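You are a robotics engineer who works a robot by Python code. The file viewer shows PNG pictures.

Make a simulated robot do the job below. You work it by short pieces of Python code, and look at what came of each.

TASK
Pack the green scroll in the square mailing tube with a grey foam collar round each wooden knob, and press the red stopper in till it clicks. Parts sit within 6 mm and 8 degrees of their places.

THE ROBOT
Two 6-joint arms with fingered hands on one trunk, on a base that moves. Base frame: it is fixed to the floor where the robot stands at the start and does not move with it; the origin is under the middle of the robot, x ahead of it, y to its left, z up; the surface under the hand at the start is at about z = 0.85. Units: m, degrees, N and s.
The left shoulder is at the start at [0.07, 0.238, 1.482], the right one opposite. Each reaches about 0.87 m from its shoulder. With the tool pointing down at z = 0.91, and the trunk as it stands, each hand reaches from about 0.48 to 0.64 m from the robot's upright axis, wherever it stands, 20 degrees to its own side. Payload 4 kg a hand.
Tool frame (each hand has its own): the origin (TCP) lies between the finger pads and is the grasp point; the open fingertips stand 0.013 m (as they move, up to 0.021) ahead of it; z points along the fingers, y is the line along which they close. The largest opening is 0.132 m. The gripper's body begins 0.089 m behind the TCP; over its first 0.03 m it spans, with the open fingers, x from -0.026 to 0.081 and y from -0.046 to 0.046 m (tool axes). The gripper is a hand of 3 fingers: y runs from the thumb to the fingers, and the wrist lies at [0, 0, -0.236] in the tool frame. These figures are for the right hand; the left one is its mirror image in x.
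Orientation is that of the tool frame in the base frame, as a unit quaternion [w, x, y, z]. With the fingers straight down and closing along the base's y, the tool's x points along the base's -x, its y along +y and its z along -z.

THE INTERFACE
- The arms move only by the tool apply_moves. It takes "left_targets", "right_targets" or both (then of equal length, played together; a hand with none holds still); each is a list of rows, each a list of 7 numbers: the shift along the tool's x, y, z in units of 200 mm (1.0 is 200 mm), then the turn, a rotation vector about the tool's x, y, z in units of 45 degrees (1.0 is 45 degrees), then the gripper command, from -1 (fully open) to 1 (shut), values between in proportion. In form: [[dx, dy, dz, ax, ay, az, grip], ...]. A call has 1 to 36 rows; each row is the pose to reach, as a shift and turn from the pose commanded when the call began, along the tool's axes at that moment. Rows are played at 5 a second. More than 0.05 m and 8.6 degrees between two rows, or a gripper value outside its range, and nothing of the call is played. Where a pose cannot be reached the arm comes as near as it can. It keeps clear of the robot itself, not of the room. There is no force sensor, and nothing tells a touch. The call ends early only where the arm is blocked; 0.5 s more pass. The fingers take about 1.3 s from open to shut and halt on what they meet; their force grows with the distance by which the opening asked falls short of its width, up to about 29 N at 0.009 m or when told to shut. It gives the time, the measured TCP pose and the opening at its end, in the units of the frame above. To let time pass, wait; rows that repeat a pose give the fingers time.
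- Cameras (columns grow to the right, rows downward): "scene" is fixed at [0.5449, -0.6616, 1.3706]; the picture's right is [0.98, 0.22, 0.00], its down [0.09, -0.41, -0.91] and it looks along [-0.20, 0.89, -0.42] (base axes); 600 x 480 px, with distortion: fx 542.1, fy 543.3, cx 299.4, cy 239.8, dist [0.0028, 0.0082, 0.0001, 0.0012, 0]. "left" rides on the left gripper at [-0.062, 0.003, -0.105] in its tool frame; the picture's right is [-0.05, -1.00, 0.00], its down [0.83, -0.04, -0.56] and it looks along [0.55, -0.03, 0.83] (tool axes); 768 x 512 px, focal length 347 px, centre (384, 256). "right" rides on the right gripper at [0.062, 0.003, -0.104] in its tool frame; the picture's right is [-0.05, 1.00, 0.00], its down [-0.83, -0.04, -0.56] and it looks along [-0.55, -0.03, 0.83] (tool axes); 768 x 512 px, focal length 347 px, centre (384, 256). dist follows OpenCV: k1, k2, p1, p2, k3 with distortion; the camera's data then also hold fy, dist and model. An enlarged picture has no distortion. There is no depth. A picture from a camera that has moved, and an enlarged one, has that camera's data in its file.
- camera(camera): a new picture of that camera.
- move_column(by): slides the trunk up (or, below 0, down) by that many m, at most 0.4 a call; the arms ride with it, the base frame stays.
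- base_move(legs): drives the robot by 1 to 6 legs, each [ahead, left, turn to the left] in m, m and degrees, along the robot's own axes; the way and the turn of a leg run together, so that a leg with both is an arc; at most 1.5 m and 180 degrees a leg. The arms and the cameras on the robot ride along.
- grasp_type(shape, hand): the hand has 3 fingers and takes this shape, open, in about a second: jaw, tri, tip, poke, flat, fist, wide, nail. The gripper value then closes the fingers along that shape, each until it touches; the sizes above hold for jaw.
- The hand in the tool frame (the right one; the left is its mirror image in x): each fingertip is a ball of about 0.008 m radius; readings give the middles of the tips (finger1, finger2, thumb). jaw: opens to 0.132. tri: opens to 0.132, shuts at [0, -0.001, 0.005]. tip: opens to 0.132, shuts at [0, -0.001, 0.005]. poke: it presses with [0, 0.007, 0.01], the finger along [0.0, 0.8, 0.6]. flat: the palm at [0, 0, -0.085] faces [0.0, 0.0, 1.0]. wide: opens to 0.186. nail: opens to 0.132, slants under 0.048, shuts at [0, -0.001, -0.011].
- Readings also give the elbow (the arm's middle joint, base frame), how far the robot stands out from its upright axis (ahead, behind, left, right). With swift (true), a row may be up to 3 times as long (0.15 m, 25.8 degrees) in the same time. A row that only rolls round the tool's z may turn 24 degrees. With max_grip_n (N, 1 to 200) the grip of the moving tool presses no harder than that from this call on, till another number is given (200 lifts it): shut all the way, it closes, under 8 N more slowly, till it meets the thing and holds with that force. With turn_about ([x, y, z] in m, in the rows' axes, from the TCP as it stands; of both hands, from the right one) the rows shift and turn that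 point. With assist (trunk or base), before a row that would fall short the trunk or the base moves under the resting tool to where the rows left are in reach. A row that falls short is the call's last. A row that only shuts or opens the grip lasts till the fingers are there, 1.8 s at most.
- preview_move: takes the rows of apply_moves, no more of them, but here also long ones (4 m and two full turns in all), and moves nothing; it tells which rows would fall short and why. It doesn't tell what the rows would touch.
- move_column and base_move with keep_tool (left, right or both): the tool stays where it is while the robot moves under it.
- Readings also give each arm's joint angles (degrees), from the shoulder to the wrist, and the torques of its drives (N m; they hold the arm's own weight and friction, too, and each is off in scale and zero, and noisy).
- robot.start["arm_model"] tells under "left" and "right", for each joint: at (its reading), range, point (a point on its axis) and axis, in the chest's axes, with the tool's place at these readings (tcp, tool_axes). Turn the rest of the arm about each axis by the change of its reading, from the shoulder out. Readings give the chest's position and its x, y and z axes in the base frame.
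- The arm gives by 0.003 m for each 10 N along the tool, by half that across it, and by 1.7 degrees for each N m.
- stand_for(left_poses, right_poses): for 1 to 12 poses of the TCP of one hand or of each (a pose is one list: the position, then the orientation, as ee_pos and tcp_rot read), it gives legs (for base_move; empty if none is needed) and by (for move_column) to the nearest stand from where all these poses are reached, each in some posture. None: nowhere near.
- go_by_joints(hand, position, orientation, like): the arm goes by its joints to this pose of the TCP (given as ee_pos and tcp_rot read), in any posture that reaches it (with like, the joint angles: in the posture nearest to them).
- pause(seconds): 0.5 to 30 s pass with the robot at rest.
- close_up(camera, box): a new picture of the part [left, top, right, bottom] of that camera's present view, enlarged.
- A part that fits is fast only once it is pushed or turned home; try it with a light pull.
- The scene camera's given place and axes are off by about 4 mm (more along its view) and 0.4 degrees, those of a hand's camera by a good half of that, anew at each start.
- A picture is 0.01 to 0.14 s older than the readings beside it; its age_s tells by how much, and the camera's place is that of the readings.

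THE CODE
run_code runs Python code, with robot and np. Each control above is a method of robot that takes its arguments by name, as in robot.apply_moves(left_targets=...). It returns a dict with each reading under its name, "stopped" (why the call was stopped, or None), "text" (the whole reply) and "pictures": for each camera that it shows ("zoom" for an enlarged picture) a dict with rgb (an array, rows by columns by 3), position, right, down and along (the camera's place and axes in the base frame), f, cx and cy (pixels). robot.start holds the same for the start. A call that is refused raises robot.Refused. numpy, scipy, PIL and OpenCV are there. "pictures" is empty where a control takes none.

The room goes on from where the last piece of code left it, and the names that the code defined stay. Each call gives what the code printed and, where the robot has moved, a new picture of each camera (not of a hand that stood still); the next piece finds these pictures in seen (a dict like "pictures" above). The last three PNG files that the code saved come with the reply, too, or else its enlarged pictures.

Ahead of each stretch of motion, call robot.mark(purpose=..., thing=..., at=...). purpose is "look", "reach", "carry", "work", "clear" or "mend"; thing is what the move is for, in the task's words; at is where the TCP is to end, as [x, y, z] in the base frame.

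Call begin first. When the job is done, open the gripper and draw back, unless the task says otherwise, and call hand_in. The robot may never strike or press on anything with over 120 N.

Request:
begin()

```text
The code runs in /workdir/runs/start0.
t: 0.0
left_ee_pos: [0.4883, 0.3667, 1.0879]
left_tcp_rot: [0.001, 0.0, 1.0, -0.001]
left_grip_width: 0.1318
left_shape: jaw
left_fingertips: [[-0.0123, 0.0743, 0.0052], [0.0116, 0.0749, 0.0047], [0.0003, -0.0747, 0.0041]]
left_joint angles: [17.8, 25.0, 0.0, 98.5, 26.5, -115.3, 94.0]
left_joint torques: [10.46, 6.18, -0.75, 6.49, -0.16, -0.19, -0.13]
left_elbow: [0.1884, 0.3755, 1.2094]
right_ee_pos: [0.6358, -0.0583, 1.2179]
right_tcp_rot: [-0.001, 0.0, 1.0, 0.0]
right_grip_width: 0.1319
right_shape: jaw
right_fingertips: [[0.0124, 0.0742, 0.0053], [-0.0123, 0.0743, 0.0052], [0.0004, -0.0748, 0.0036]]
right_joint angles: [58.1, -19.9, 0.0, 56.2, -11.5, -115.4, -77.9]
right_joint torques: [16.49, -3.14, 1.53, 3.61, 0.12, -0.06, 0.12]
right_elbow: [0.3419, -0.128, 1.3467]
trunk travel left (down, up): [-0.927, 0.013]
robot x, y, heading: [0.0013, -0.0, -0.0]
stands out: [0.681, 0.235, 0.45, 0.306]
chest position: [0.0034, 0.0019, 1.481]
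chest axes: [[1.0, 0.0, -0.0031], [0.0, 1.0, -0.0011], [0.0031, 0.0011, 1.0]]
at 0 s; pictures: scene, right, left
```

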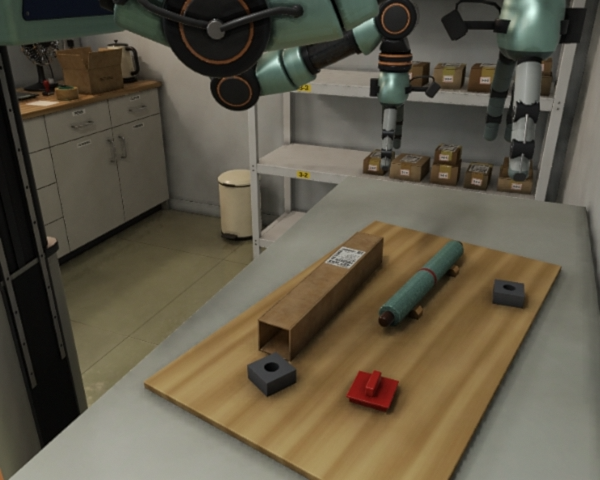

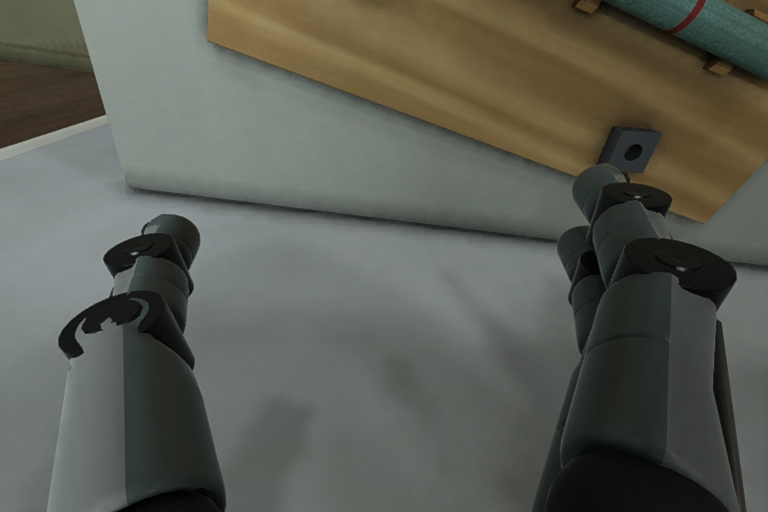

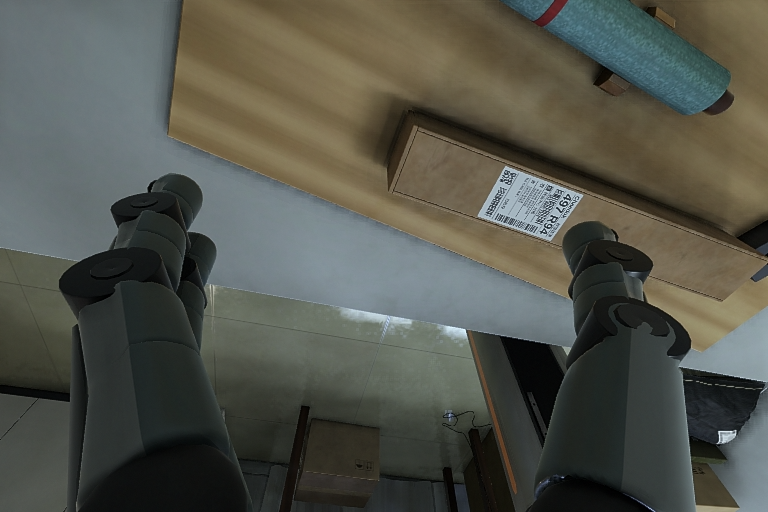

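```python
import numpy as np, cv2
from PIL import Image
print(robot.start.keys())
print(robot.start['arm_model'])
for k,p in robot.start['pictures'].items():
    print(k,{a:b for a,b in p.items() if a!='rgb'})
Z={}
def zoom(name,cam,box):
    r=robot.close_up(camera=cam,box=box)
    p=r['pictures']['zoom']
    Z[name]=p
    Image.fromarray(p['rgb']).save(name+'.png')
    print(name,p['rgb'].shape,{a:b for a,b in p.items() if a!='rgb'})
    return p
zoom('z1','scene',[230,290,330,400])
zoom('z2','scene',[330,345,420,425])
zoom('z3','scene',[360,225,480,340])
```

```text
dict_keys(['stopped', 'text', 't', 'left_ee_pos', 'left_tcp_rot', 'left_grip_width', 'left_shape', 'left_fingertips', 'left_joint angles', 'left_joint torques', 'left_elbow', 'right_ee_pos', 'right_tcp_rot', 'right_grip_width', 'right_shape', 'right_fingertips', 'right_joint angles', 'right_joint torques', 'right_elbow', 'trunk travel left (down, up)', 'robot x, y, heading', 'stands out', 'chest position', 'chest axes', 'pictures', 'arm_model'])
{'left': {'at': [17.85, 24.95, 0.0, 98.53, 26.48, -115.26, 93.99], 'range': [[-66.0, 170.0], [-23.0, 147.0], [0.0, 0.0], [2.0, 144.0], [-164.0, 164.0], [-115.0, 115.0], [-172.0, 172.0]], 'point': [[0.0654, 0.1663, 0.0008], [0.0654, 0.2361, 0.0009], [0.0924, 0.2768, -0.082], [0.1838, 0.3716, -0.2661], [0.287, 0.3778, -0.2464], [0.4798, 0.3642, -0.1533], [0.4803, 0.3642, -0.2083]], 'axis': [[0.0, -1.0, -0.0011], [0.9509, -0.0003, 0.3094], [0.0, 0.0, 0.0], [0.1305, -0.9062, -0.4022], [-0.8988, 0.0631, -0.4338], [-0.0698, -0.9976, -0.0005], [-0.0079, 0.0001, 1.0]], 'slides': [False, False, False, False, False, False, False], 'tcp': [0.4817, 0.3642, -0.3897], 'tool_axes': [[-1.0, 0.0002, -0.0079], [0.0002, 1.0, -0.0001], [0.0079, -0.0001, -1.0]]}, 'right': {'at': [58.12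, -19.86, 0.0, 56.24, -11.48, -115.36, -77.93], 'range': [[-66.0, 170.0], [-23.0, 147.0], [0.0, 0.0], [2.0, 144.0], [-164.0, 164.0], [-115.0, 115.0], [-172.0, 172.0]], 'point': [[0.0654, -0.1694, 0.0005], [0.0654, -0.2392, 0.0004], [0.1424, -0.2065, -0.0471], [0.3376, -0.1302, -0.1325], [0.4378, -0.1027, -0.1152], [0.6269, -0.0623, -0.0224], [0.6272, -0.0623, -0.0774]], 'axis': [[0.0, -1.0, -0.0011], [-0.5256, 0.0009, -0.8508], [0.0, 0.0, 0.0], [0.289, -0.9403, -0.1795], [0.8816, 0.1883, 0.4328], [0.209, -0.9779, -0.0001], [0.0049, 0.0012, -1.0]], 'slides': [False, False, False, False, False, False, False], 'tcp': [0.6281, -0.062, -0.2587], 'tool_axes': [[-1.0, 0.0002, -0.0049], [0.0001, 1.0, 0.0012], [0.0049, 0.0012, -1.0]]}}
scene {'position': array([ 0.5449, -0.6616,  1.3706]), 'right': array([0.9762, 0.2169, 0.    ]), 'down': array([ 0.0904, -0.4067, -0.9091]), 'along': array([-0.1972,  0.8874, -0.4166]), 'f': 542.1, 'cx': 299.4, 'cy': 239.8, 'fy': 543.3, 'dist': array([0.0028, 0.0082, 0.0001, 0.0012, 0.    ]), 'model': 'radial', 'age_s': 0.084}
right {'position': array([ 0.5738, -0.0552,  1.3228]), 'right': array([ 5.270e-02,  9.986e-01, -7.000e-04]), 'down': array([ 0.8317, -0.0435,  0.5535]), 'along': array([ 0.5527, -0.0298, -0.8329]), 'f': 347.1, 'cx': 384.0, 'cy': 256.0, 'age_s': 0.047}
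left {'position': array([0.5513, 0.3705, 1.1899]), 'right': array([ 0.0512, -0.9987,  0.0017]), 'down': array([-0.831 , -0.0417,  0.5546]), 'along': array([-0.5539, -0.0298, -0.832 ]), 'f': 347.1, 'cx': 384.0, 'cy': 256.0, 'age_s': 0.028}
z1 (479, 600, 3) {'position': array([ 0.5449, -0.6616,  1.3706]), 'right': array([0.9762, 0.2169, 0.    ]), 'down': array([ 0.0904, -0.4067, -0.9091]), 'along': array([-0.1972,  0.8874, -0.4166]), 'f': 2366.1, 'cx': 384.8, 'cy': -218.9, 'age_s': 0.084}
z2 (479, 600, 3) {'position': array([ 0.5449, -0.6616,  1.3706]), 'right': array([0.9762, 0.2169, 0.    ]), 'down': array([ 0.0904, -0.4067, -0.9091]), 'along': array([-0.1972,  0.8874, -0.4166]), 'f': 3251.2, 'cx': -152.7, 'cy': -628.9, 'age_s': 0.084}
z3 (479, 600, 3) {'position': array([ 0.5449, -0.6616,  1.3706]), 'right': array([0.9762, 0.2169, 0.    ]), 'down': array([ 0.0904, -0.4067, -0.9091]), 'along': array([-0.1972,  0.8874, -0.4166]), 'f': 2262.8, 'cx': -202.8, 'cy': 61.6, 'age_s': 0.084}
at 0 s; pictures: z1.png, z2.png, z3.png
```

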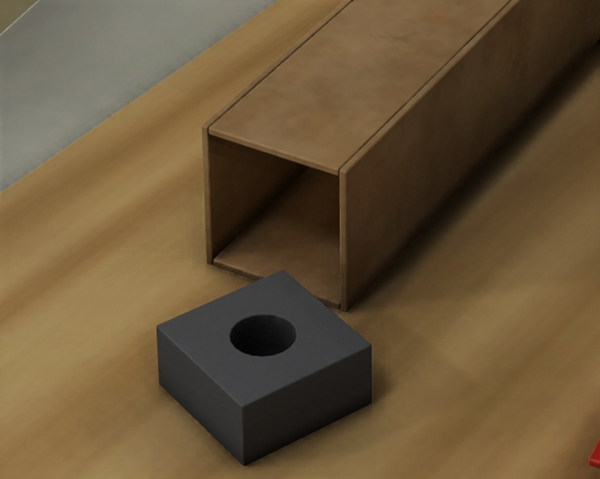

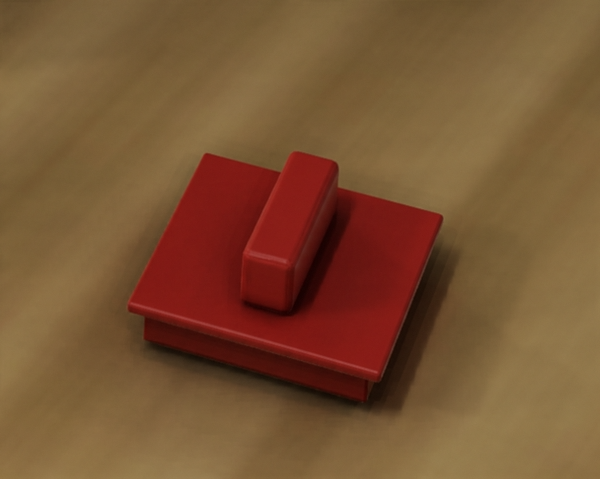

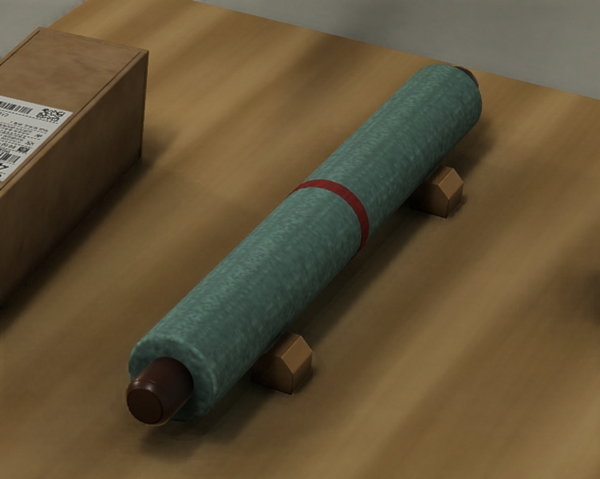

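```python
zoom('z4','scene',[470,260,550,324])
zoom('z5','right',[580,100,700,190])
zoom('z6','right',[560,0,768,139])
```

```text
z4 (479, 600, 3) {'position': array([ 0.5449, -0.6616,  1.3706]), 'right': array([0.9762, 0.2169, 0.    ]), 'down': array([ 0.0904, -0.4067, -0.9091]), 'along': array([-0.1972,  0.8874, -0.4166]), 'f': 4065.1, 'cx': -1275.7, 'cy': -150.8, 'age_s': 0.084}
z5 (512, 768, 3) {'position': array([ 0.5738, -0.0552,  1.3228]), 'right': array([ 5.270e-02,  9.986e-01, -7.000e-04]), 'down': array([ 0.8317, -0.0435,  0.5535]), 'along': array([ 0.5527, -0.0298, -0.8329]), 'f': 1974.8, 'cx': -1072.4, 'cy': 887.5, 'age_s': 0.047}
z6 (512, 768, 3) {'position': array([ 0.5738, -0.0552,  1.3228]), 'right': array([ 5.270e-02,  9.986e-01, -7.000e-04]), 'down': array([ 0.8317, -0.0435,  0.5535]), 'along': array([ 0.5527, -0.0298, -0.8329]), 'f': 1278.6, 'cx': -646.4, 'cy': 943.0, 'age_s': 0.047}
at 0 s; pictures: z4.png, z5.png, z6.png
```

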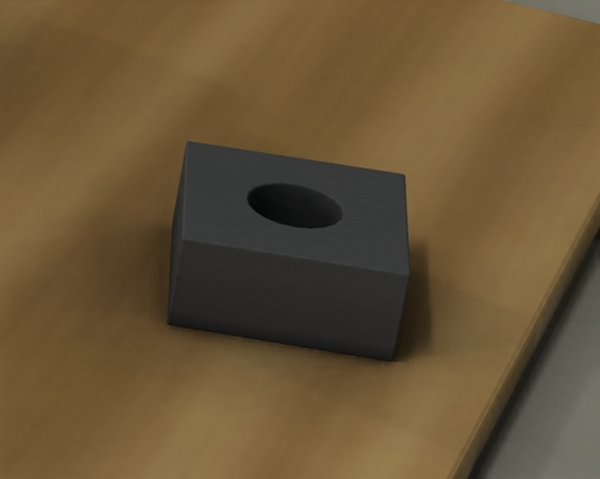

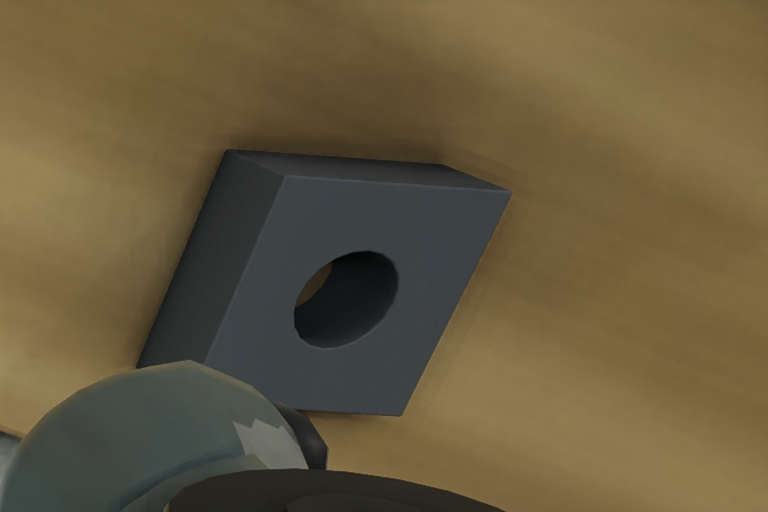

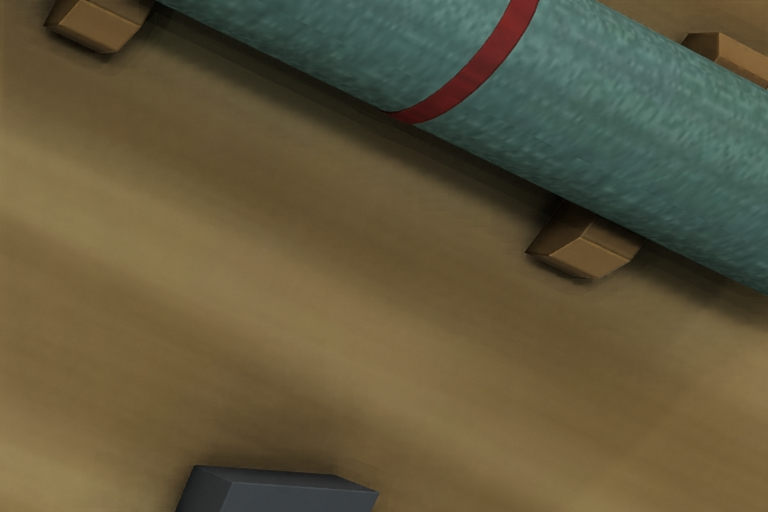

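```python
zoom('z7','left',[370,90,550,220])
zoom('z8','left',[588,0,768,130])
zoom('z9','left',[618,210,768,320])
```

```text
z7 (512, 768, 3) {'position': array([0.5513, 0.3705, 1.1899]), 'right': array([ 0.0512, -0.9987,  0.0017]), 'down': array([-0.831 , -0.0417,  0.5546]), 'along': array([-0.5539, -0.0298, -0.832 ]), 'f': 1367.2, 'cx': 84.7, 'cy': 653.8, 'age_s': 0.028}
z8 (512, 768, 3) {'position': array([0.5513, 0.3705, 1.1899]), 'right': array([ 0.0512, -0.9987,  0.0017]), 'down': array([-0.831 , -0.0417,  0.5546]), 'along': array([-0.5539, -0.0298, -0.832 ]), 'f': 1367.2, 'cx': -744.4, 'cy': 1008.2, 'age_s': 0.028}
z9 (512, 768, 3) {'position': array([0.5513, 0.3705, 1.1899]), 'right': array([ 0.0512, -0.9987,  0.0017]), 'down': array([-0.831 , -0.0417,  0.5546]), 'along': array([-0.5539, -0.0298, -0.832 ]), 'f': 1615.7, 'cx': -1019.3, 'cy': 214.1, 'age_s': 0.028}
at 0 s; pictures: z7.png, z8.png, z9.png
```

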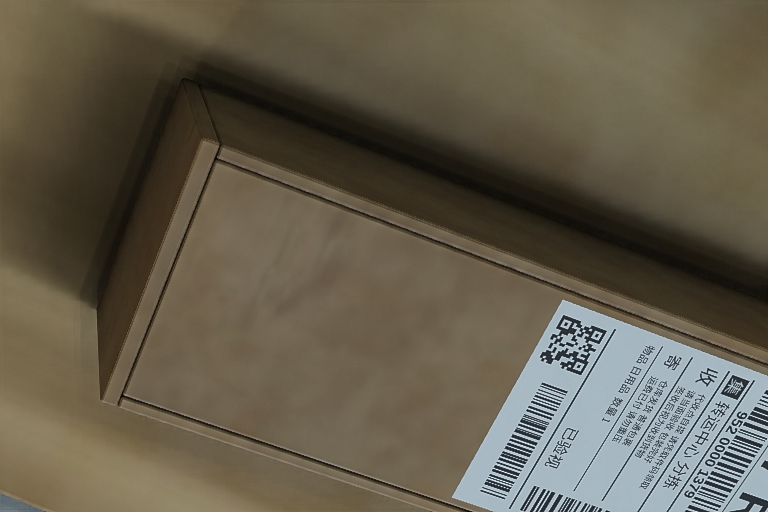

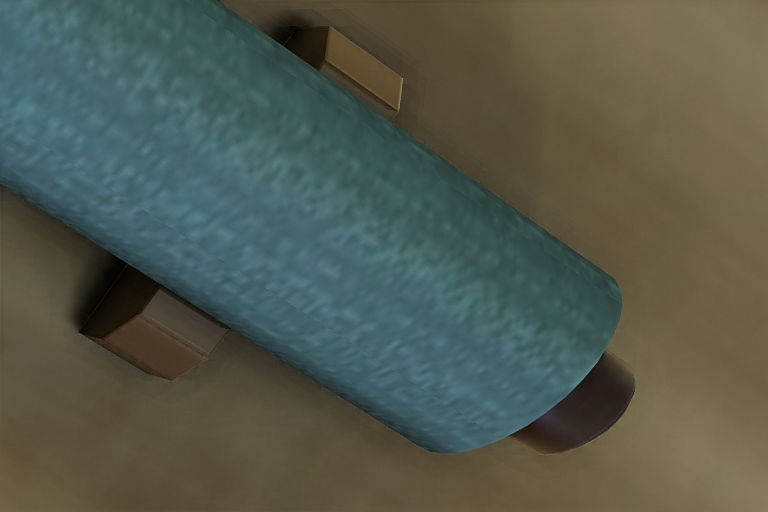

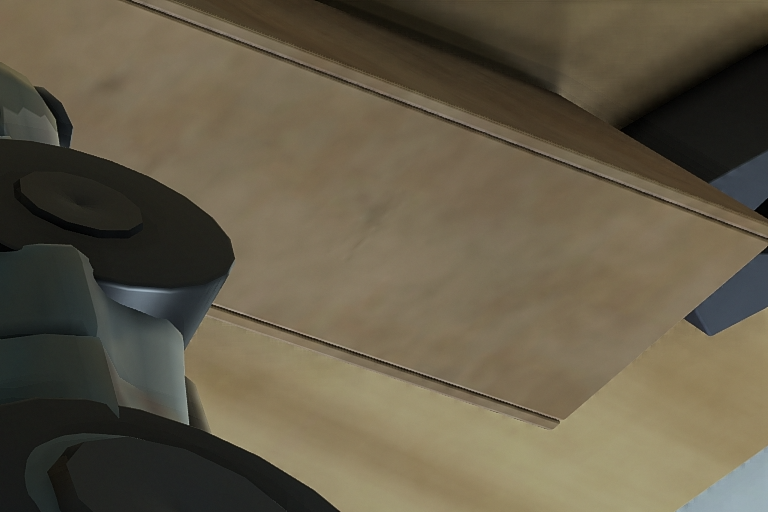

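```python
np.set_printoptions(precision=4,suppress=True,linewidth=150)
def ray(p,u,v):
    fy=p.get('fy',p['f'])
    x=(u-p['cx'])/p['f']; y=(v-p['cy'])/fy
    if 'dist' in p:
        K=np.array([[p['f'],0,p['cx']],[0,fy,p['cy']],[0,0,1]])
        x,y=cv2.undistortPoints(np.array([[[u,v]]],float),K,np.array(p['dist'],float))[0,0]
    d=x*np.array(p['right'])+y*np.array(p['down'])+np.array(p['along'])
    return np.array(p['position']),d/np.linalg.norm(d)
def onz(p,u,v,z):
    o,d=ray(p,u,v); return o+d*(z-o[2])/d[2]
def tri(*obs):
    A=np.zeros((3,3));b=np.zeros(3);R=[]
    for p,u,v in obs:
        o,d=ray(p,u,v);M=np.eye(3)-np.outer(d,d);A+=M;b+=M@o;R.append((o,M))
    X=np.linalg.solve(A,b)
    return X,[round(float(np.linalg.norm(M@(X-o))),4) for o,M in R]
def proj(p,X):
    d=np.array(X)-p['position'];z=d@p['along']
    return np.array([p['cx']+p['f']*(d@p['right'])/z,p['cy']+p.get('fy',p['f'])*(d@p['down'])/z])
S=robot.start['pictures']
# tube corners
print('tube far top right',tri((Z['z3'],149,51),(Z['z7'],202,139)))
print('tube far top left',tri((Z['z3'],40,28),(Z['z7'],101,401)))
print('tube far bot right',tri((Z['z3'],141,157),(Z['z7'],183,79)))
print('tube mouth top left',tri((Z['z1'],203,126),(Z['z9'],553,429)))
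print('tube mouth bot right',tri((Z['z1'],346,311),(Z['z9'],560,94)))
print('collar B')
for a,b in [((187,142),(511,192)),((405,174),(402,415)),((182,239),(285,176)),((167,322),(225,150)),((394,360),(136,366))]:
    print(tri((Z['z4'],*a),(Z['z5'],*b)))
print('board', tri((S['scene'],561,266),(S['right'],705,223)), tri((S['scene'],377,221),(S['left'],168,134)))
for z in (0.85,0.86):
    print(z,[onz(S['scene'],*q,z) for q in [(145,383),(377,221),(561,266)]],onz(S['right'],207,40,z))
```

```text
tube far top right (array([0.4927, 0.3447, 0.9216]), [0.0023, 0.0023])
tube far top left (array([0.4387, 0.3606, 0.9219]), [0.0018, 0.0018])
tube far bot right (array([0.4923, 0.3447, 0.8642]), [0.0024, 0.0024])
tube mouth top left (array([0.3307, 0.0083, 0.9176]), [0.0005, 0.0005])
tube mouth bot right (array([ 0.3851, -0.0086,  0.8602]), [0.0009, 0.0009])
collar B
(array([0.7043, 0.2794, 0.8855]), [0.002, 0.002])
(array([0.7545, 0.2746, 0.8849]), [0.0023, 0.0023])
(array([0.6984, 0.2299, 0.8852]), [0.002, 0.002])
(array([0.6982, 0.2292, 0.8628]), [0.0019, 0.0019])
(array([0.7485, 0.2243, 0.8616]), [0.0025, 0.0025])
board (array([0.8496, 0.4153, 0.8595]), [0.0023, 0.0023]) (array([0.4624, 0.5601, 0.8671]), [0.0032, 0.0032])
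0.85 [array([ 0.1866, -0.0917,  0.85  ]), array([0.4629, 0.5988, 0.85  ]), array([0.8581, 0.4379, 0.85  ])] [ 0.5771 -0.2609  0.85  ]
0.86 [array([ 0.1935, -0.1026,  0.86  ]), array([0.4645, 0.5746, 0.86  ]), array([0.852 , 0.4168, 0.86  ])] [ 0.577  -0.2565  0.86  ]
at 0 s; pictures: none, as the robot has not moved
```

```python
zb=0.860
def vert(p,ub,vb,ut,vt,z=zb):
    B=onz(p,ub,vb,z); o,d=ray(p,ut,vt)
    t=((B-o)[:2]@d[:2])/(d[:2]@d[:2]); return B,(o+t*d)[2]-z
print('tube',vert(Z['z1'],346,311,343,172),vert(Z['z1'],208,263,204,126))
print('colA',vert(Z['z1'],244,465,243,406),vert(Z['z1'],372,403,372,344),vert(Z['z1'],160,385,157,325))
print('colB',vert(Z['z4'],394,360,410,275),vert(Z['z4'],167,322,182,239))
def quad(p,pts,z):
    P=np.array([onz(p,*q,z) for q in pts]);print(P)
    for i in range(len(P)):
        e=P[(i+1)%len(P)]-P[i];print('  ',round(np.linalg.norm(e),4),round(np.degrees(np.arctan2(e[1],e[0])),1))
    print('c',P.mean(0));return P
quad(Z['z1'],[(157,325),(243,406),(372,344),(283,269)],zb+.024)
quad(Z['z1'],[(230,336),(296,336)],zb+.024)
quad(Z['z4'],[(187,142),(182,239),(410,275),(405,174)],zb+.024)
quad(Z['z4'],[(248,199),(342,212)],zb+.024)
print('stopper')
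print(vert(Z['z2'],366,403,367,380))
for h in (.014,.016,.018):
    quad(Z['z2'],[(206,153),(128,305),(381,374),(444,215)],zb+h)
quad(Z['z2'],[(144,340),(366,403)],zb)
print(vert(Z['z2'],292,314,294,262,zb+.016))
quad(Z['z2'],[(243,252),(294,262),(339,162),(293,151)],zb+.034)
print('tube')
quad(Z['z1'],[(203,126),(345,172)],zb+.057)
quad(Z['z1'],[(209,131),(338,170)],zb+.057)
```

```text
tube (array([ 0.386 , -0.0089,  0.86  ]), np.float64(0.057570414601199715)) (array([0.3313, 0.0073, 0.86  ]), np.float64(0.057890219564150414))
colA (array([ 0.3727, -0.0927,  0.86  ]), np.float64(0.02343843861644912)) (array([ 0.4057, -0.0546,  0.86  ]), np.float64(0.02397924235722393)) (array([ 0.3348, -0.061 ,  0.86  ]), np.float64(0.02454584448403241))
colB (array([0.7518, 0.2285, 0.86  ]), np.float64(0.02318735812833117)) (array([0.7011, 0.2349, 0.86  ]), np.float64(0.0230006708709668))
[[ 0.3346 -0.0603  0.884 ]
 [ 0.3731 -0.0933  0.884 ]
 [ 0.4058 -0.0546  0.884 ]
 [ 0.3672 -0.0218  0.884 ]]
   0.0507 -40.5
   0.0506 49.8
   0.0506 139.6
   0.0505 -130.3
c [ 0.3702 -0.0575  0.884 ]
[[ 0.3596 -0.0606  0.884 ]
 [ 0.3806 -0.056   0.884 ]]
   0.0216 12.5
   0.0216 -167.5
c [ 0.3701 -0.0583  0.884 ]
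[[0.707  0.2833 0.884 ]
 [0.7009 0.233  0.884 ]
 [0.7513 0.2271 0.884 ]
 [0.7574 0.2779 0.884 ]]
   0.0507 -96.9
   0.0507 -6.7
   0.0512 83.2
   0.0507 173.8
c [0.7291 0.2553 0.884 ]
[[0.7184 0.2566 0.884 ]
 [0.7398 0.2548 0.884 ]]
   0.0214 -4.6
   0.0214 175.4
c [0.7291 0.2557 0.884 ]
stopper
(array([ 0.5357, -0.0874,  0.86  ]), np.float64(0.006531429785730514))
[[ 0.4919 -0.0256  0.874 ]
 [ 0.4812 -0.0833  0.874 ]
 [ 0.5384 -0.0934  0.874 ]
 [ 0.549  -0.0363  0.874 ]]
   0.0586 -100.6
   0.0581 -10.0
   0.058 79.5
   0.0581 169.4
c [ 0.5151 -0.0596  0.874 ]
[[ 0.4921 -0.0282  0.876 ]
 [ 0.4814 -0.0856  0.876 ]
 [ 0.5385 -0.0957  0.876 ]
 [ 0.549  -0.0389  0.876 ]]
   0.0584 -100.6
   0.0579 -10.0
   0.0578 79.5
   0.0579 169.4
c [ 0.5153 -0.0621  0.876 ]
[[ 0.4924 -0.0307  0.878 ]
 [ 0.4817 -0.0879  0.878 ]
 [ 0.5385 -0.098   0.878 ]
 [ 0.549  -0.0414  0.878 ]]
   0.0581 -100.6
   0.0577 -10.0
   0.0576 79.5
   0.0576 169.4
c [ 0.5154 -0.0645  0.878 ]
[[ 0.4846 -0.0779  0.86  ]
 [ 0.5357 -0.0874  0.86  ]]
   0.0519 -10.6
   0.0519 169.4
c [ 0.5101 -0.0827  0.86  ]
(array([ 0.5177, -0.0806,  0.876 ]), np.float64(0.014574699195185281))
[[ 0.5062 -0.0839  0.894 ]
 [ 0.5175 -0.0847  0.894 ]
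 [ 0.5243 -0.0479  0.894 ]
 [ 0.5136 -0.0462  0.894 ]]
   0.0114 -4.5
   0.0375 79.5
   0.0108 171.0
   0.0384 -101.2
c [ 0.5154 -0.0657  0.894 ]
tube
[[ 0.3309  0.0087  0.917 ]
 [ 0.3859 -0.0081  0.917 ]]
   0.0575 -17.0
   0.0575 163.0
c [0.3584 0.0003 0.917 ]
[[ 0.3339  0.0061  0.917 ]
 [ 0.3833 -0.0075  0.917 ]]
   0.0513 -15.4
   0.0513 164.6
c [ 0.3586 -0.0007  0.917 ]
at 0 s; pictures: none, as the robot has not moved
```

```python
zoom('z10','scene',[370,290,430,338])
zoom('z11','scene',[425,232,485,280])
zoom('z12','scene',[245,310,310,366])
```

```text
z10 (479, 600, 3) {'position': array([ 0.5449, -0.6616,  1.3706]), 'right': array([0.9762, 0.2169, 0.    ]), 'down': array([ 0.0904, -0.4067, -0.9091]), 'along': array([-0.1972,  0.8874, -0.4166]), 'f': 5422.4, 'cx': -705.2, 'cy': -500.6, 'age_s': 0.084}
z11 (479, 600, 3) {'position': array([ 0.5449, -0.6616,  1.3706]), 'right': array([0.9762, 0.2169, 0.    ]), 'down': array([ 0.0904, -0.4067, -0.9091]), 'along': array([-0.1972,  0.8874, -0.4166]), 'f': 5422.4, 'cx': -1254.5, 'cy': 77.4, 'age_s': 0.084}
z12 (479, 600, 3) {'position': array([ 0.5449, -0.6616,  1.3706]), 'right': array([0.9762, 0.2169, 0.    ]), 'down': array([ 0.0904, -0.4067, -0.9091]), 'along': array([-0.1972,  0.8874, -0.4166]), 'f': 4646.6, 'cx': 488.0, 'cy': -600.6, 'age_s': 0.084}
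at 0 s; pictures: z10.png, z11.png, z12.png
```

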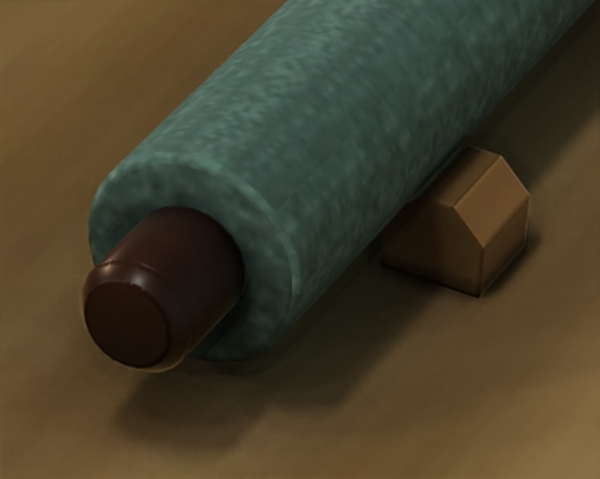

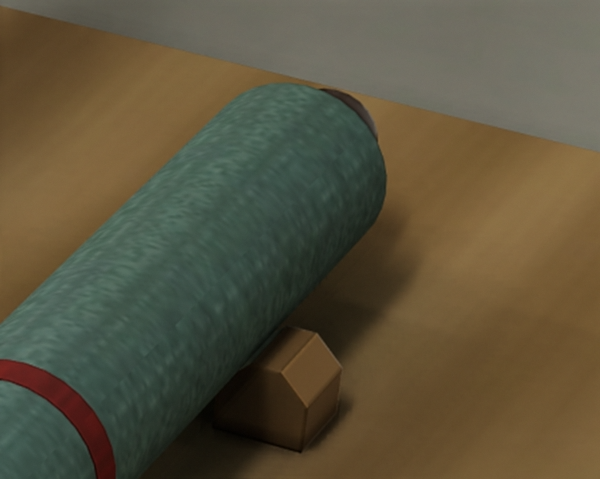

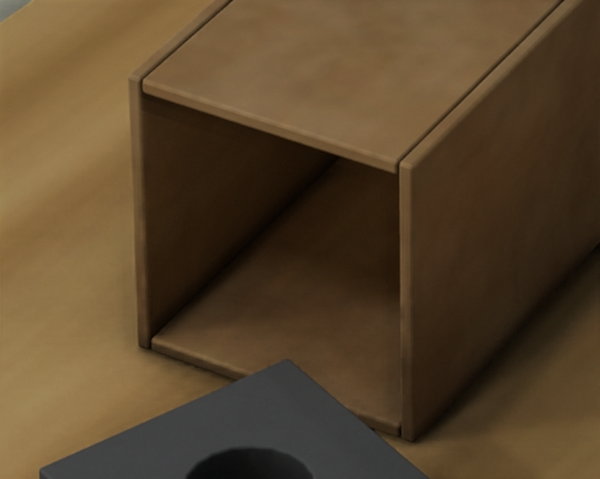

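```python
from scipy.optimize import least_squares
from scipy.spatial.transform import Rotation as Rot
def adj(p,c):
    q=dict(p);R=Rot.from_rotvec(c[3:6]).as_matrix()
    q['position']=np.array(p['position'])+c[:3]
    for k in('right','down','along'):q[k]=R@np.array(p[k])
    return q
camof={'z1':0,'z2':0,'z3':0,'z4':0,'z10':0,'z11':0,'z12':0,'z5':1,'z6':1,'z7':2,'z8':2,'z9':2}
def circ(C,a,r,n=360):
    a=a/np.linalg.norm(a);u=np.cross(a,[0,0,1.]) if abs(a[2])<.9 else np.cross(a,[1.,0,0]);u/=np.linalg.norm(u);v=np.cross(a,u)
    t=np.linspace(0,2*np.pi,n)[:,None];return C+r*(np.cos(t)*u+np.sin(t)*v)
def projn(p,X):
    d=np.array(X)-p['position'];z=d@p['along']
    return np.stack([p['cx']+p['f']*(d@p['right'])/z,p['cy']+p.get('fy',p['f'])*(d@p['down'])/z],-1)
def d_circ(p,uv,C,a,r):
    # distance of ray-plane hit from the circle, scaled
    o,d=ray(p,*uv);X=o+d*((C-o)@a)/(d@a);return (np.linalg.norm(X-C)-r)*abs(d@a)**.5
def d_sil(p,uv,C,a,r):
    o,d=ray(p,*uv);n=np.cross(d,a);n/=np.linalg.norm(n);return abs((o-C)@n)-r
def d_pt(p,uv,X):
    o,d=ray(p,*uv);e=X-o;e=e-(e@d)*d;return [e@p['right'],e@p['down']]
names=['zb','tx','ty','tyaw','tw','tl','sx','sy','sz','syaw','sr','sl','kr','kl','ker','bx','by','byaw','cw','ch','ax','ay','ayaw']
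x0=np.array([.86,.358,0,np.radians(72.5),.0575,.368,.59,.2,.89,np.radians(72),.019,.3,.0105,.022,.008,.729,.255,np.radians(-7),.0505,.0235,.37,-.0575,np.radians(-40)])
def res(x):
    m=dict(zip(names,x));cs=x[len(names):].reshape(3,6)
    P={k:adj(Z[k],cs[camof[k]]) for k in camof}
    r=[]
    a=np.array([np.cos(m['tyaw']),np.sin(m['tyaw']),0]);n=np.array([a[1],-a[0],0]);up=np.array([0,0,1.]);T=np.array([m['tx'],m['ty'],m['zb']])
    tp=lambda l,s,h:T+a*l*m['tl']+n*s*m['tw']/2+up*h*m['tw']
    for k,uv,c in [('z3',(149,51),(1,1,1)),('z7',(202,139),(1,1,1)),('z3',(40,28),(1,-1,1)),('z7',(101,401),(1,-1,1)),('z7',(183,79),(1,1,0)),('z9',(553,429),(0,-1,1)),('z9',(560,94),(0,1,0)),('z12',(129,77),(0,-1,1)),('z12',(412,167),(0,1,1)),('z12',(413,442),(0,1,0)),('z12',(139,347),(0,-1,0))]:
        r+=d_pt(P[k],uv,tp(*c))
    for pre,lst in [('b',[('z4',(187,142),(-1,1,1)),('z4',(405,174),(1,1,1)),('z4',(182,239),(-1,-1,1)),('z4',(410,275),(1,-1,1)),('z4',(167,322),(-1,-1,0)),('z4',(394,360),(1,-1,0)),('z5',(511,192),(-1,1,1)),('z5',(402,415),(1,1,1)),('z5',(285,176),(-1,-1,1)),('z5',(225,150),(-1,-1,0)),('z5',(136,366),(1,-1,0))]),
                    ('a',[('z1',(157,325),(-1,-1,1)),('z1',(243,406),(1,-1,1)),('z1',(372,344),(1,1,1)),('z1',(283,269),(-1,1,1)),('z1',(244,465),(1,-1,0)),('z1',(372,403),(1,1,0)),('z1',(160,385),(-1,-1,0)),('z9',(709,335),(-1,-1,1))])]:
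        e=np.array([np.cos(m[pre+'yaw']),np.sin(m[pre+'yaw']),0]);f=np.cross(up,e);C=np.array([m[pre+'x'],m[pre+'y'],m['zb']])
        for k,uv,c in lst:
            if pre=='a' and k=='z9':continue
            r+=d_pt(P[k],uv,C+e*c[0]*m['cw']/2+f*c[1]*m['cw']/2+up*c[2]*m['ch'])
    a=np.array([np.cos(m['syaw']),np.sin(m['syaw']),0]);C=np.array([m['sx'],m['sy'],m['sz']])
    for k,uv in [('z10',(287,0)),('z10',(130,150)),('z10',(590,8)),('z10',(320,300)),('z11',(0,323)),('z11',(230,103)),('z11',(143,478)),('z11',(370,228)),('z8',(219,0)),('z8',(600,265)),('z8',(0,185)),('z8',(420,445)),('z6',(160,2)),('z6',(767,293)),('z6',(600,0)),('z6',(767,89))]:
        r.append(d_sil(P[k],uv,C,a,m['sr']))
    N=C-a*m['sl']/2;F=C+a*m['sl']/2
    for k,uv in [('z10',(90,222)),('z10',(226,360)),('z10',(298,285)),('z10',(155,158)),('z10',(240,190)),('z8',(621,305)),('z8',(555,407)),('z8',(460,452)),('z8',(600,358))]:
        r.append(d_circ(P[k],uv,N,a,m['sr']-.0004))
    for k,uv in [('z11',(290,84)),('z11',(350,107)),('z11',(386,175))]:
        r.append(d_circ(P[k],uv,F,a,m['sr']-.0004))
    for k,uv in [('z10',(175,207)),('z10',(222,230)),('z10',(244,278))]:
        r.append(d_circ(P[k],uv,N,a,m['kr']))
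    for k,uv in [('z10',(140,221)),('z10',(100,261)),('z10',(180,362)),('z10',(232,305)),('z8',(606,352)),('z8',(512,436))]:
        r.append(d_sil(P[k],uv,C,a,m['kr']))
    for k,uv in [('z10',(85,312)),('z10',(116,280)),('z10',(155,298)),('z10',(170,335)),('z10',(140,367)),('z10',(105,352))]:
        r.append(d_circ(P[k],uv,N-a*m['kl'],a,m['ker']))
    r=list(np.array(r)/.0004)
    sig=np.array([[.004,.004,.004,.007,.007,.007],[.002]*3+[.004]*3,[.002]*3+[.004]*3])
    return np.r_[r,(cs/sig).ravel()]
sol=least_squares(res,np.r_[x0,np.zeros(18)],loss='soft_l1')
M0=dict(zip(names,sol.x));CS=sol.x[len(names):].reshape(3,6)
for k,v in M0.items():print(k,round(np.degrees(v),2) if 'yaw' in k else round(v,4))
print(CS);print(np.round(res(sol.x),1))
```

```text
zb 0.8591
tx 0.3554
ty -0.0049
tyaw 73.37
tw 0.0575
tl 0.3729
sx 0.5762
sy 0.2503
sz 0.8829
syaw 68.26
sr 0.0191
sl 0.3063
kr 0.0098
kl 0.0223
ker 0.0077
bx 0.723
by 0.2503
byaw -6.6
cw 0.0502
ch 0.0235
ax 0.3668
ay -0.0606
ayaw -40.26
[[-0.0014  0.0012 -0.0019 -0.0026  0.0012  0.0033]
 [-0.0005 -0.001  -0.0009 -0.0027  0.0005  0.0021]
 [ 0.0009  0.0007  0.0015 -0.0025 -0.0001 -0.0006]]
[ 0.2  0.4  0.  -0.1 -0.7 -0.2 -0.1  0.1 -0.  -0.5  0.2  0.1  0.1 -0.1  0.   0.2 -0.7  0.4  0.1 -0.2  0.4 -0.7  0.3 -0.5 -0.1  0.   0.4 -0.3 -0.
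 -0.4  0.5  1.1 -0.7  0.4  0.3 -0.4 -0.3  0.1 -0.  -0.3  0.2 -0.5 -0.   0.6  0.   0.5 -0.2  0.1 -0.3  0.3  0.1  0.3  0.5  0.2 -0.  -0.5 -0.1 -1.5
  0.3  0.9  0.6  1.   0.6 -0.3  1.2 -0.7  0.3  0.3 -0.  -0.5 -0.4 -0.3  0.4 -0.7 -1.2 -1.3  1.4 -0.1 -1.3 -0.6  0.5  0.1 -0.4 -0.1  0.3 -0.2 -0.1
 -0.7 -0.   0.8  0.7  0.7  0.  -0.9 -0.7 -0.1  0.2  0.2 -0.5  0.2  0.  -0.4  0.3 -0.5 -0.4  0.2  0.5 -0.2 -0.5 -0.4 -0.7  0.1  0.5  0.4  0.3  0.8
 -0.6 -0.  -0.2]
at 0 s; pictures: none, as the robot has not moved
```

```python
for q in [(8,476),(100,398),(250,262),(345,178),(585,207),(599,300)]:print(q,onz(S['scene'],*q,.85))
for q in [(0,247),(210,285),(470,331),(570,347)]:print('L',q,onz(S['left'],*q,.85))
for q in [(75,0),(128,186),(555,240)]:print('R',q,onz(S['right'],*q,.85))
AM=robot.start['arm_model']
def fk(side,q,full=False):
    m=AM[side];R=np.eye(3);t=np.zeros(3);pts=[];axs=[]
    for i in range(7):
        ax=np.array(m['axis'][i]);p=np.array(m['point'][i])
        pts.append(R@p+t);axs.append(R@ax)
        if i==2:continue
        Ri=Rot.from_rotvec(ax/np.linalg.norm(ax)*np.radians(q[i]-m['at'][i])).as_matrix()
        t=R@(p-Ri@p)+t;R=R@Ri
    T=R@np.array(m['tcp'])+t;RR=R@np.array(m['tool_axes']).T
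    return (T,RR,np.array(pts),np.array(axs)) if full else (T,RR)
for s in('left','right'):
    T,RR,pts,axs=fk(s,AM[s]['at'],True);print(s,T,RR,pts,np.linalg.norm(pts[3]-pts[1]),np.linalg.norm(pts[5]-pts[3]))
    print(fk(s,[0,0,0,0,0,0,0],True))
zoom('z13','scene',[0,0,330,480])
```

```text
(8, 476) [ 0.107 -0.28   0.85 ]
(100, 398) [ 0.1398 -0.1349  0.85  ]
(250, 262) [0.2208 0.3148 0.85  ]
(345, 178) [0.3365 0.9206 0.85  ]
(585, 207) [0.9909 0.8143 0.85  ]
(599, 300) [0.8976 0.307  0.85  ]
L (0, 247) [0.3153 0.8017 0.85  ]
L (210, 285) [0.2708 0.5725 0.85  ]
L (470, 331) [0.2071 0.2338 0.85  ]
L (570, 347) [0.1823 0.085  0.85  ]
R (75, 0) [ 0.5328 -0.3932  0.85  ]
R (128, 186) [ 0.7471 -0.4346  0.85  ]
R (555, 240) [0.8713 0.2004 0.85  ]
left [ 0.4817  0.3642 -0.3897] [[-1.      0.0002  0.0079]
 [ 0.0002  1.     -0.0001]
 [-0.0079 -0.0001 -1.    ]] [[ 0.0654  0.1663  0.0008]
 [ 0.0654  0.2361  0.0009]
 [ 0.0924  0.2768 -0.082 ]
 [ 0.1838  0.3716 -0.2661]
 [ 0.287   0.3778 -0.2464]
 [ 0.4798  0.3642 -0.1533]
 [ 0.4803  0.3642 -0.2083]] 0.3219748592669931 0.31685106911607547
(array([ 0.0682,  0.2371, -0.8715]), array([[ 0.    ,  1.    ,  0.0031],
       [ 1.    , -0.    ,  0.0011],
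       [ 0.0011,  0.0031, -1.    ]]), array([[ 0.0654,  0.1663,  0.0008],
       [ 0.0654,  0.2361,  0.0009],
       [ 0.0657,  0.2362, -0.0953],
       [ 0.0963,  0.2364, -0.3196],
       [ 0.0667,  0.2366, -0.4206],
       [ 0.0674,  0.2368, -0.6351],
       [ 0.0677,  0.2369, -0.6901]]), array([[ 0.    , -1.    , -0.0011],
       [ 1.    ,  0.    ,  0.003 ],
       [ 0.    ,  0.    ,  0.    ],
       [-0.    , -1.    , -0.0012],
       [-0.0031, -0.0012,  1.    ],
       [-0.    , -1.    , -0.0012],
       [-0.0031, -0.0011,  1.    ]]))
right [ 0.6281 -0.062  -0.2587] [[-1.      0.0001  0.0049]
 [ 0.0002  1.      0.0012]
 [-0.0049  0.0012 -1.    ]] [[ 0.0654 -0.1694  0.0005]
 [ 0.0654 -0.2392  0.0004]
 [ 0.1424 -0.2065 -0.0471]
 [ 0.3376 -0.1302 -0.1325]
 [ 0.4378 -0.1027 -0.1152]
 [ 0.6269 -0.0623 -0.0224]
 [ 0.6272 -0.0623 -0.0774]] 0.3219258454986179 0.3169020511135893
(array([ 0.0681, -0.2384, -0.8719]), array([[ 0.0001,  1.    ,  0.0031],
       [ 1.    ,  0.    ,  0.0011],
       [ 0.0011,  0.0031, -1.    ]]), array([[ 0.0654, -0.1694,  0.0005],
       [ 0.0654, -0.2392,  0.0004],
       [ 0.0657, -0.2391, -0.0958],
       [ 0.0962, -0.2389, -0.32  ],
       [ 0.0667, -0.2388, -0.4211],
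       [ 0.0673, -0.2386, -0.6356],
       [ 0.0675, -0.2386, -0.6906]]), array([[ 0.    , -1.    , -0.0011],
       [-1.0001, -0.    , -0.003 ],
       [ 0.    ,  0.    ,  0.    ],
       [ 0.0001, -1.    , -0.0011],
       [ 0.003 ,  0.001 , -1.    ],
       [ 0.    , -1.    , -0.0011],
       [ 0.0031,  0.0011, -1.    ]]))
z13 (479, 600, 3) {'position': array([ 0.5449, -0.6616,  1.3706]), 'right': array([0.9762, 0.2169, 0.    ]), 'down': array([ 0.0904, -0.4067, -0.9091]), 'along': array([-0.1972,  0.8874, -0.4166]), 'f': 542.2, 'cx': 303.4, 'cy': 239.1, 'age_s': 0.084}
at 0 s; pictures: z13.png
```

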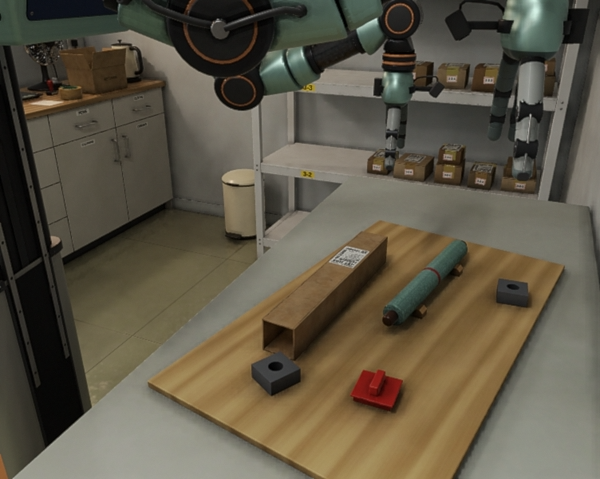

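```python
ez=np.array([0,0,1.])
def hv(deg):return np.array([np.cos(np.radians(deg)),np.sin(np.radians(deg)),0])
def Rfrom(x,z):
    z=z/np.linalg.norm(z);x=x-(x@z)*z;x/=np.linalg.norm(x);return np.stack([x,np.cross(z,x),z],1)
def Rcam(side,camdir,z):
    return Rfrom(np.array(camdir,float)*(1 if side=='right' else -1),np.array(z,float))
def R_pick(side,lean_deg,al):  # wrist and camera lean toward lean_deg
    h=hv(lean_deg);a=np.radians(al);return Rcam(side,h,-ez*np.cos(a)-h*np.sin(a))
def R_axial(side,dir_deg,al):  # points along dir, dips al, camera on top
    h=hv(dir_deg);a=np.radians(al);return Rcam(side,ez,h*np.cos(a)-ez*np.sin(a))
def wrap(a):return (a+180)%360-180
def ik(side,P,R,base):
    bx,by,bh,col=base;Rb=Rot.from_euler('z',bh,degrees=True).as_matrix()
    p=Rb.T@(P-np.array([bx,by,1.481+col]))-np.array([.002,.002,0]);Rr=Rb.T@R
    sg=1 if side=='left' else -1
    W=p-Rr[:,2]*.2363-np.array([.0654,.2361 if sg>0 else -.2392,0])
    d=np.linalg.norm(W);L1=.3219;L2=.3169;off=np.arctan2(.03,.3205)+np.arctan2(.03,.3155)
    c=(d*d-L1*L1-L2*L2)/(2*L1*L2)
    if abs(c)>1:return None
    e=np.arccos(c)+off
    el=np.array([.03,0,-.3205]);Re=Rot.from_euler('y',-e).as_matrix();w=el+Re@np.array([-.03,0,-.3155])
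    s=W[1]/-w[2]
    if abs(s)>1:return None
    r=np.arcsin(s);Rx=Rot.from_euler('x',r).as_matrix();w2=Rx@w
    pt=np.arctan2(W[0],-W[2])-np.arctan2(w2[0],-w2[2])
    q=np.array([np.degrees(pt),np.degrees(r)*sg,0,np.degrees(e),0,0,0])
    T,R0,pts,axs=fk(side,q,True)
    Mx=Rr@R0.T
    B=np.stack([np.cross(axs[5],axs[4]),axs[5],axs[4]],1)
    U,_,Vt=np.linalg.svd(B);B=U@Vt
    a,b,c=Rot.from_matrix(B.T@Mx@B).as_euler('ZYZ',degrees=True)
    s7=np.sign(axs[6]@axs[4]);out=[]
    for (a1,b1,c1) in((a,b,c),(wrap(a+180),-b,wrap(c+180))):
        qq=q.copy();qq[4:]=[a1,b1,c1*s7];out.append(qq)
    elbow=Rb@(pts[3]+[.002,.002,0])+np.array([bx,by,1.481+col])
    return out,elbow
RNG=np.array(AM['left']['range'])
def margin(q):
    m=np.minimum(q-RNG[:,0],RNG[:,1]-q);m[2]=99;m[3]=min(m[3],q[3]-15);return m.min()
def q2R(q):return Rot.from_quat([q[1],q[2],q[3],q[0]]).as_matrix()
def R2q(R):
    x,y,z,w=Rot.from_matrix(R).as_quat();return [w,x,y,z]
for s in('left','right'):
    print(ik(s,np.array(robot.start[s+'_ee_pos']),q2R(robot.start[s+'_tcp_rot']),(0,0,0,0)),AM[s]['at'])
zb=.8595
aS=hv(68.26);aT=hv(73.37);Cs=np.array([.5762,.2503,.8835]);Mo=np.array([.3554,-.0049,zb+.0288])
A0=np.array([.3668,-.0606,zb+.025]);B0=np.array([.723,.2503,zb+.025]);St=np.array([.512,-.066,zb+.03])
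al=22
poses={
'pickA50':('right',A0,R_pick('right',49.7,al)),'pickA140':('right',A0,R_pick('right',139.7,al)),'pickA230':('right',A0,R_pick('right',229.7,al)),
'knobA':('right',Cs-aS*.18,R_axial('right',68.3,al)),'knobApre':('right',Cs-aS*.22,R_axial('right',68.3,al)),
'pickB173':('left',B0,R_pick('left',173.4,al)),
'knobB':('left',Cs+aS*.18,R_axial('left',248.3,al)),'knobBpre':('left',Cs+aS*.22,R_axial('left',248.3,al)),
'scroll':('right',Cs+ez*.01,R_pick('right',68.3,0)),
'ins0':('right',Mo-aT*.19,R_pick('right',73.4,0)),'ins1':('right',Mo-aT*.04,R_pick('right',73.4,0)),
'rear0':('right',Mo-aT*.25,R_axial('right',73.4,17)),'rear1':('right',Mo,R_axial('right',73.4,17)),
'stop':('right',St,R_pick('right',79.5,12)),
'tube':('left',Mo+aT*.2,R_pick('left',73.4,20)),
}
def rep(base,keys=None):
    print('base',base)
    for k,(s,P,R) in poses.items():
        if keys and k not in keys:continue
        r=ik(s,P,R,base)
        if r is None:print('  ',k,'far');continue
        print('  ',k,[(np.round(q).astype(int).tolist(),round(margin(q))) for q in r[0]],r[1].round(2))
rep((0,0,0,0));rep((.1,.3,-10,-.2));rep((0,0,0,-.15))
```

```text
([array([  18.9319,   24.3851,    0.    ,   96.8557, -154.2339,  115.2   ,  -86.7899]), array([  18.9319,   24.3851,    0.    ,   96.8557,   25.7661, -115.2   ,   93.2101])], array([0.1913, 0.3707, 1.2159])) [17.85, 24.95, 0.0, 98.53, 26.48, -115.26, 93.99]
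([array([ 59.9116, -19.483 ,   0.    ,  52.4941, 169.4958, 113.7843, 102.7901]), array([  59.9116,  -19.483 ,    0.    ,   52.4941,  -10.5042, -113.7843,  -77.2099])], array([ 0.3442, -0.1302,  1.3567])) [58.12, -19.86, 0.0, 56.24, -11.48, -115.36, -77.93]
base (0, 0, 0, 0)
   pickA50 [([8, -30, 0, 63, 137, 93, -125], -7), ([8, -30, 0, 63, -43, -93, 55], -7)] [ 0.14 -0.08  1.21]
   pickA140 [([-19, -40, 0, 88, 121, 54, 141], -17), ([-19, -40, 0, 88, -59, -54, -39], -17)] [ 0.01 -0.03  1.24]
   pickA230 [([-18, -21, 0, 98, 179, 67, 32], -15), ([-18, -21, 0, 98, -1, -67, -148], 2)] [ 0.   -0.12  1.19]
   knobA [([24, -11, 0, 23, -98, 50, 143], 8), ([24, -11, 0, 23, 82, -50, -37], 8)] [ 0.22 -0.18  1.21]
   knobApre [([15, -8, 0, 38, -102, 54, 151], 15), ([15, -8, 0, 38, 78, -54, -29], 15)] [ 0.18 -0.19  1.18]
   pickB173 far
   knobB far
   knobBpre far
   scroll far
   ins0 [([-20, -11, 0, 106, 169, 86, -167], -5), ([-20, -11, 0, 106, -11, -86, 13], 12)] [-0.01 -0.18  1.18]
   ins1 [([-12, -34, 0, 90, 146, 78, -164], -11), ([-12, -34, 0, 90, -34, -78, 16], -11)] [ 0.04 -0.06  1.21]
   rear0 [([-14, 25, 0, 56, -69, 80, 137], 35), ([-14, 25, 0, 56, 111, -80, -43], 35)] [ 0.03 -0.37  1.19]
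   rear1 [([-9, -2, 0, 65, -97, 66, 150], 21), ([-9, -2, 0, 65, 83, -66, -30], 21)] [ 0.05 -0.23  1.16]
   stop [([31, -22, 0, 39, 149, 79, -149], 1), ([31, -22, 0, 39, -31, -79, 31], 1)] [ 0.25 -0.12  1.24]
   tube [([5, 4, 0, 81, -157, 92, -18], 7), ([5, 4, 0, 81, 23, -92, 162], 10)] [0.12 0.26 1.17]
base (0.1, 0.3, -10, -0.2)
   pickA50 [([-2, -2, 0, 124, 152, 131, -166], -16), ([-2, -2, 0, 124, -28, -131, 14], -16)] [0.15 0.06 0.96]
   pickA140 [([-26, 19, 0, 144, -178, 100, 132], -14), ([-26, 19, 0, 144, 2, -100, -48], 0)] [ 0.   -0.03  1.  ]
   pickA230 far
   knobA [([-3, 23, 0, 97, -91, 78, -172], 0), ([-3, 23, 0, 97, 89, -78, 8], 37)] [ 0.12 -0.07  0.98]
   knobApre [([-5, 30, 0, 95, -83, 77, -175], -3), ([-5, 30, 0, 95, 97, -77, 5], 38)] [ 0.1 -0.1  1. ]
   pickB173 [([27, -26, 0, 78, 152, 85, 99], -3), ([27, -26, 0, 78, -28, -85, -81], -3)] [0.34 0.36 1.04]
   knobB [([34, 19, 0, 46, -101, 110, 162], 5), ([34, 19, 0, 46, 79, -110, -18], 5)] [0.42 0.59 1.05]
   knobBpre [([42, 22, 0, 31, -105, 112, 153], 3), ([42, 22, 0, 31, 75, -112, -27], 3)] [0.45 0.6  1.08]
   scroll [([19, -45, 0, 84, 137, 104, -164], -22), ([19, -45, 0, 84, -43, -104, 16], -22)] [0.26 0.26 1.08]
   ins0 far
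   ins1 [([-15, 33, 0, 138, -145, 115, -147], 0), ([-15, 33, 0, 138, 35, -115, 33], 0)] [ 0.06 -0.11  1.01]
   rear0 [([-6, 58, 0, 41, -54, 114, 139], 1), ([-6, 58, 0, 41, 126, -114, -41], 1)] [ 0.09 -0.22  1.11]
   rear1 [([-30, 55, 0, 100, -49, 70, 160], 12), ([-30, 55, 0, 100, 131, -70, -20], 33)] [ 0.01 -0.19  1.11]
   stop [([16, 1, 0, 105, 167, 121, 173], -6), ([16, 1, 0, 105, -13, -121, -7], -6)] [0.24 0.03 0.98]
   tube far
base (0, 0, 0, -0.15)
   pickA50 [([3, -45, 0, 91, 117, 107, -144], -22), ([3, -45, 0, 91, -63, -107, 36], -22)] [ 0.11 -0.01  1.11]
   pickA140 far
   pickA230 [([-21, -41, 0, 124, 163, 89, 19], -18), ([-21, -41, 0, 124, -17, -89, -161], -18)] [ 0.01 -0.03  1.09]
   knobA [([4, -17, 0, 81, -129, 66, -175], -3), ([4, -17, 0, 81, 51, -66, 5], 6)] [ 0.12 -0.14  1.03]
   knobApre [([1, -12, 0, 86, -125, 68, -174], -2), ([1, -12, 0, 86, 55, -68, 6], 11)] [ 0.1  -0.17  1.02]
   pickB173 [([46, 2, 0, 44, -175, 69, 81], -11), ([46, 2, 0, 44, 5, -69, -99], 25)] [0.32 0.25 1.13]
   knobB far
   knobBpre far
   scroll far
   ins0 [([-18, -22, 0, 132, 157, 111, -179], -7), ([-18, -22, 0, 132, -23, -111, 1], 1)] [ 0.   -0.12  1.04]
   ins1 [([-20, -63, 0, 114, 122, 83, 175], -40), ([-20, -63, 0, 114, -58, -83, -5], -40)] [0.05 0.05 1.18]
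   rear0 [([-37, 47, 0, 98, -50, 61, 153], 19), ([-37, 47, 0, 98, 130, -61, -27], 29)] [-0.04 -0.47  1.14]
   rear1 [([-21, -3, 0, 105, -109, 73, 179], -7), ([-21, -3, 0, 105, 71, -73, -1], 20)] [-0.02 -0.22  1.02]
   stop [([25, -30, 0, 73, 141, 104, -164], -7), ([25, -30, 0, 73, -39, -104, 16], -7)] [ 0.21 -0.08  1.09]
   tube [([6, 6, 0, 106, -152, 116, -6], -1), ([6, 6, 0, 106, 28, -116, 174], -2)] [0.13 0.27 1.02]
at 0 s; pictures: none, as the robot has not moved
```

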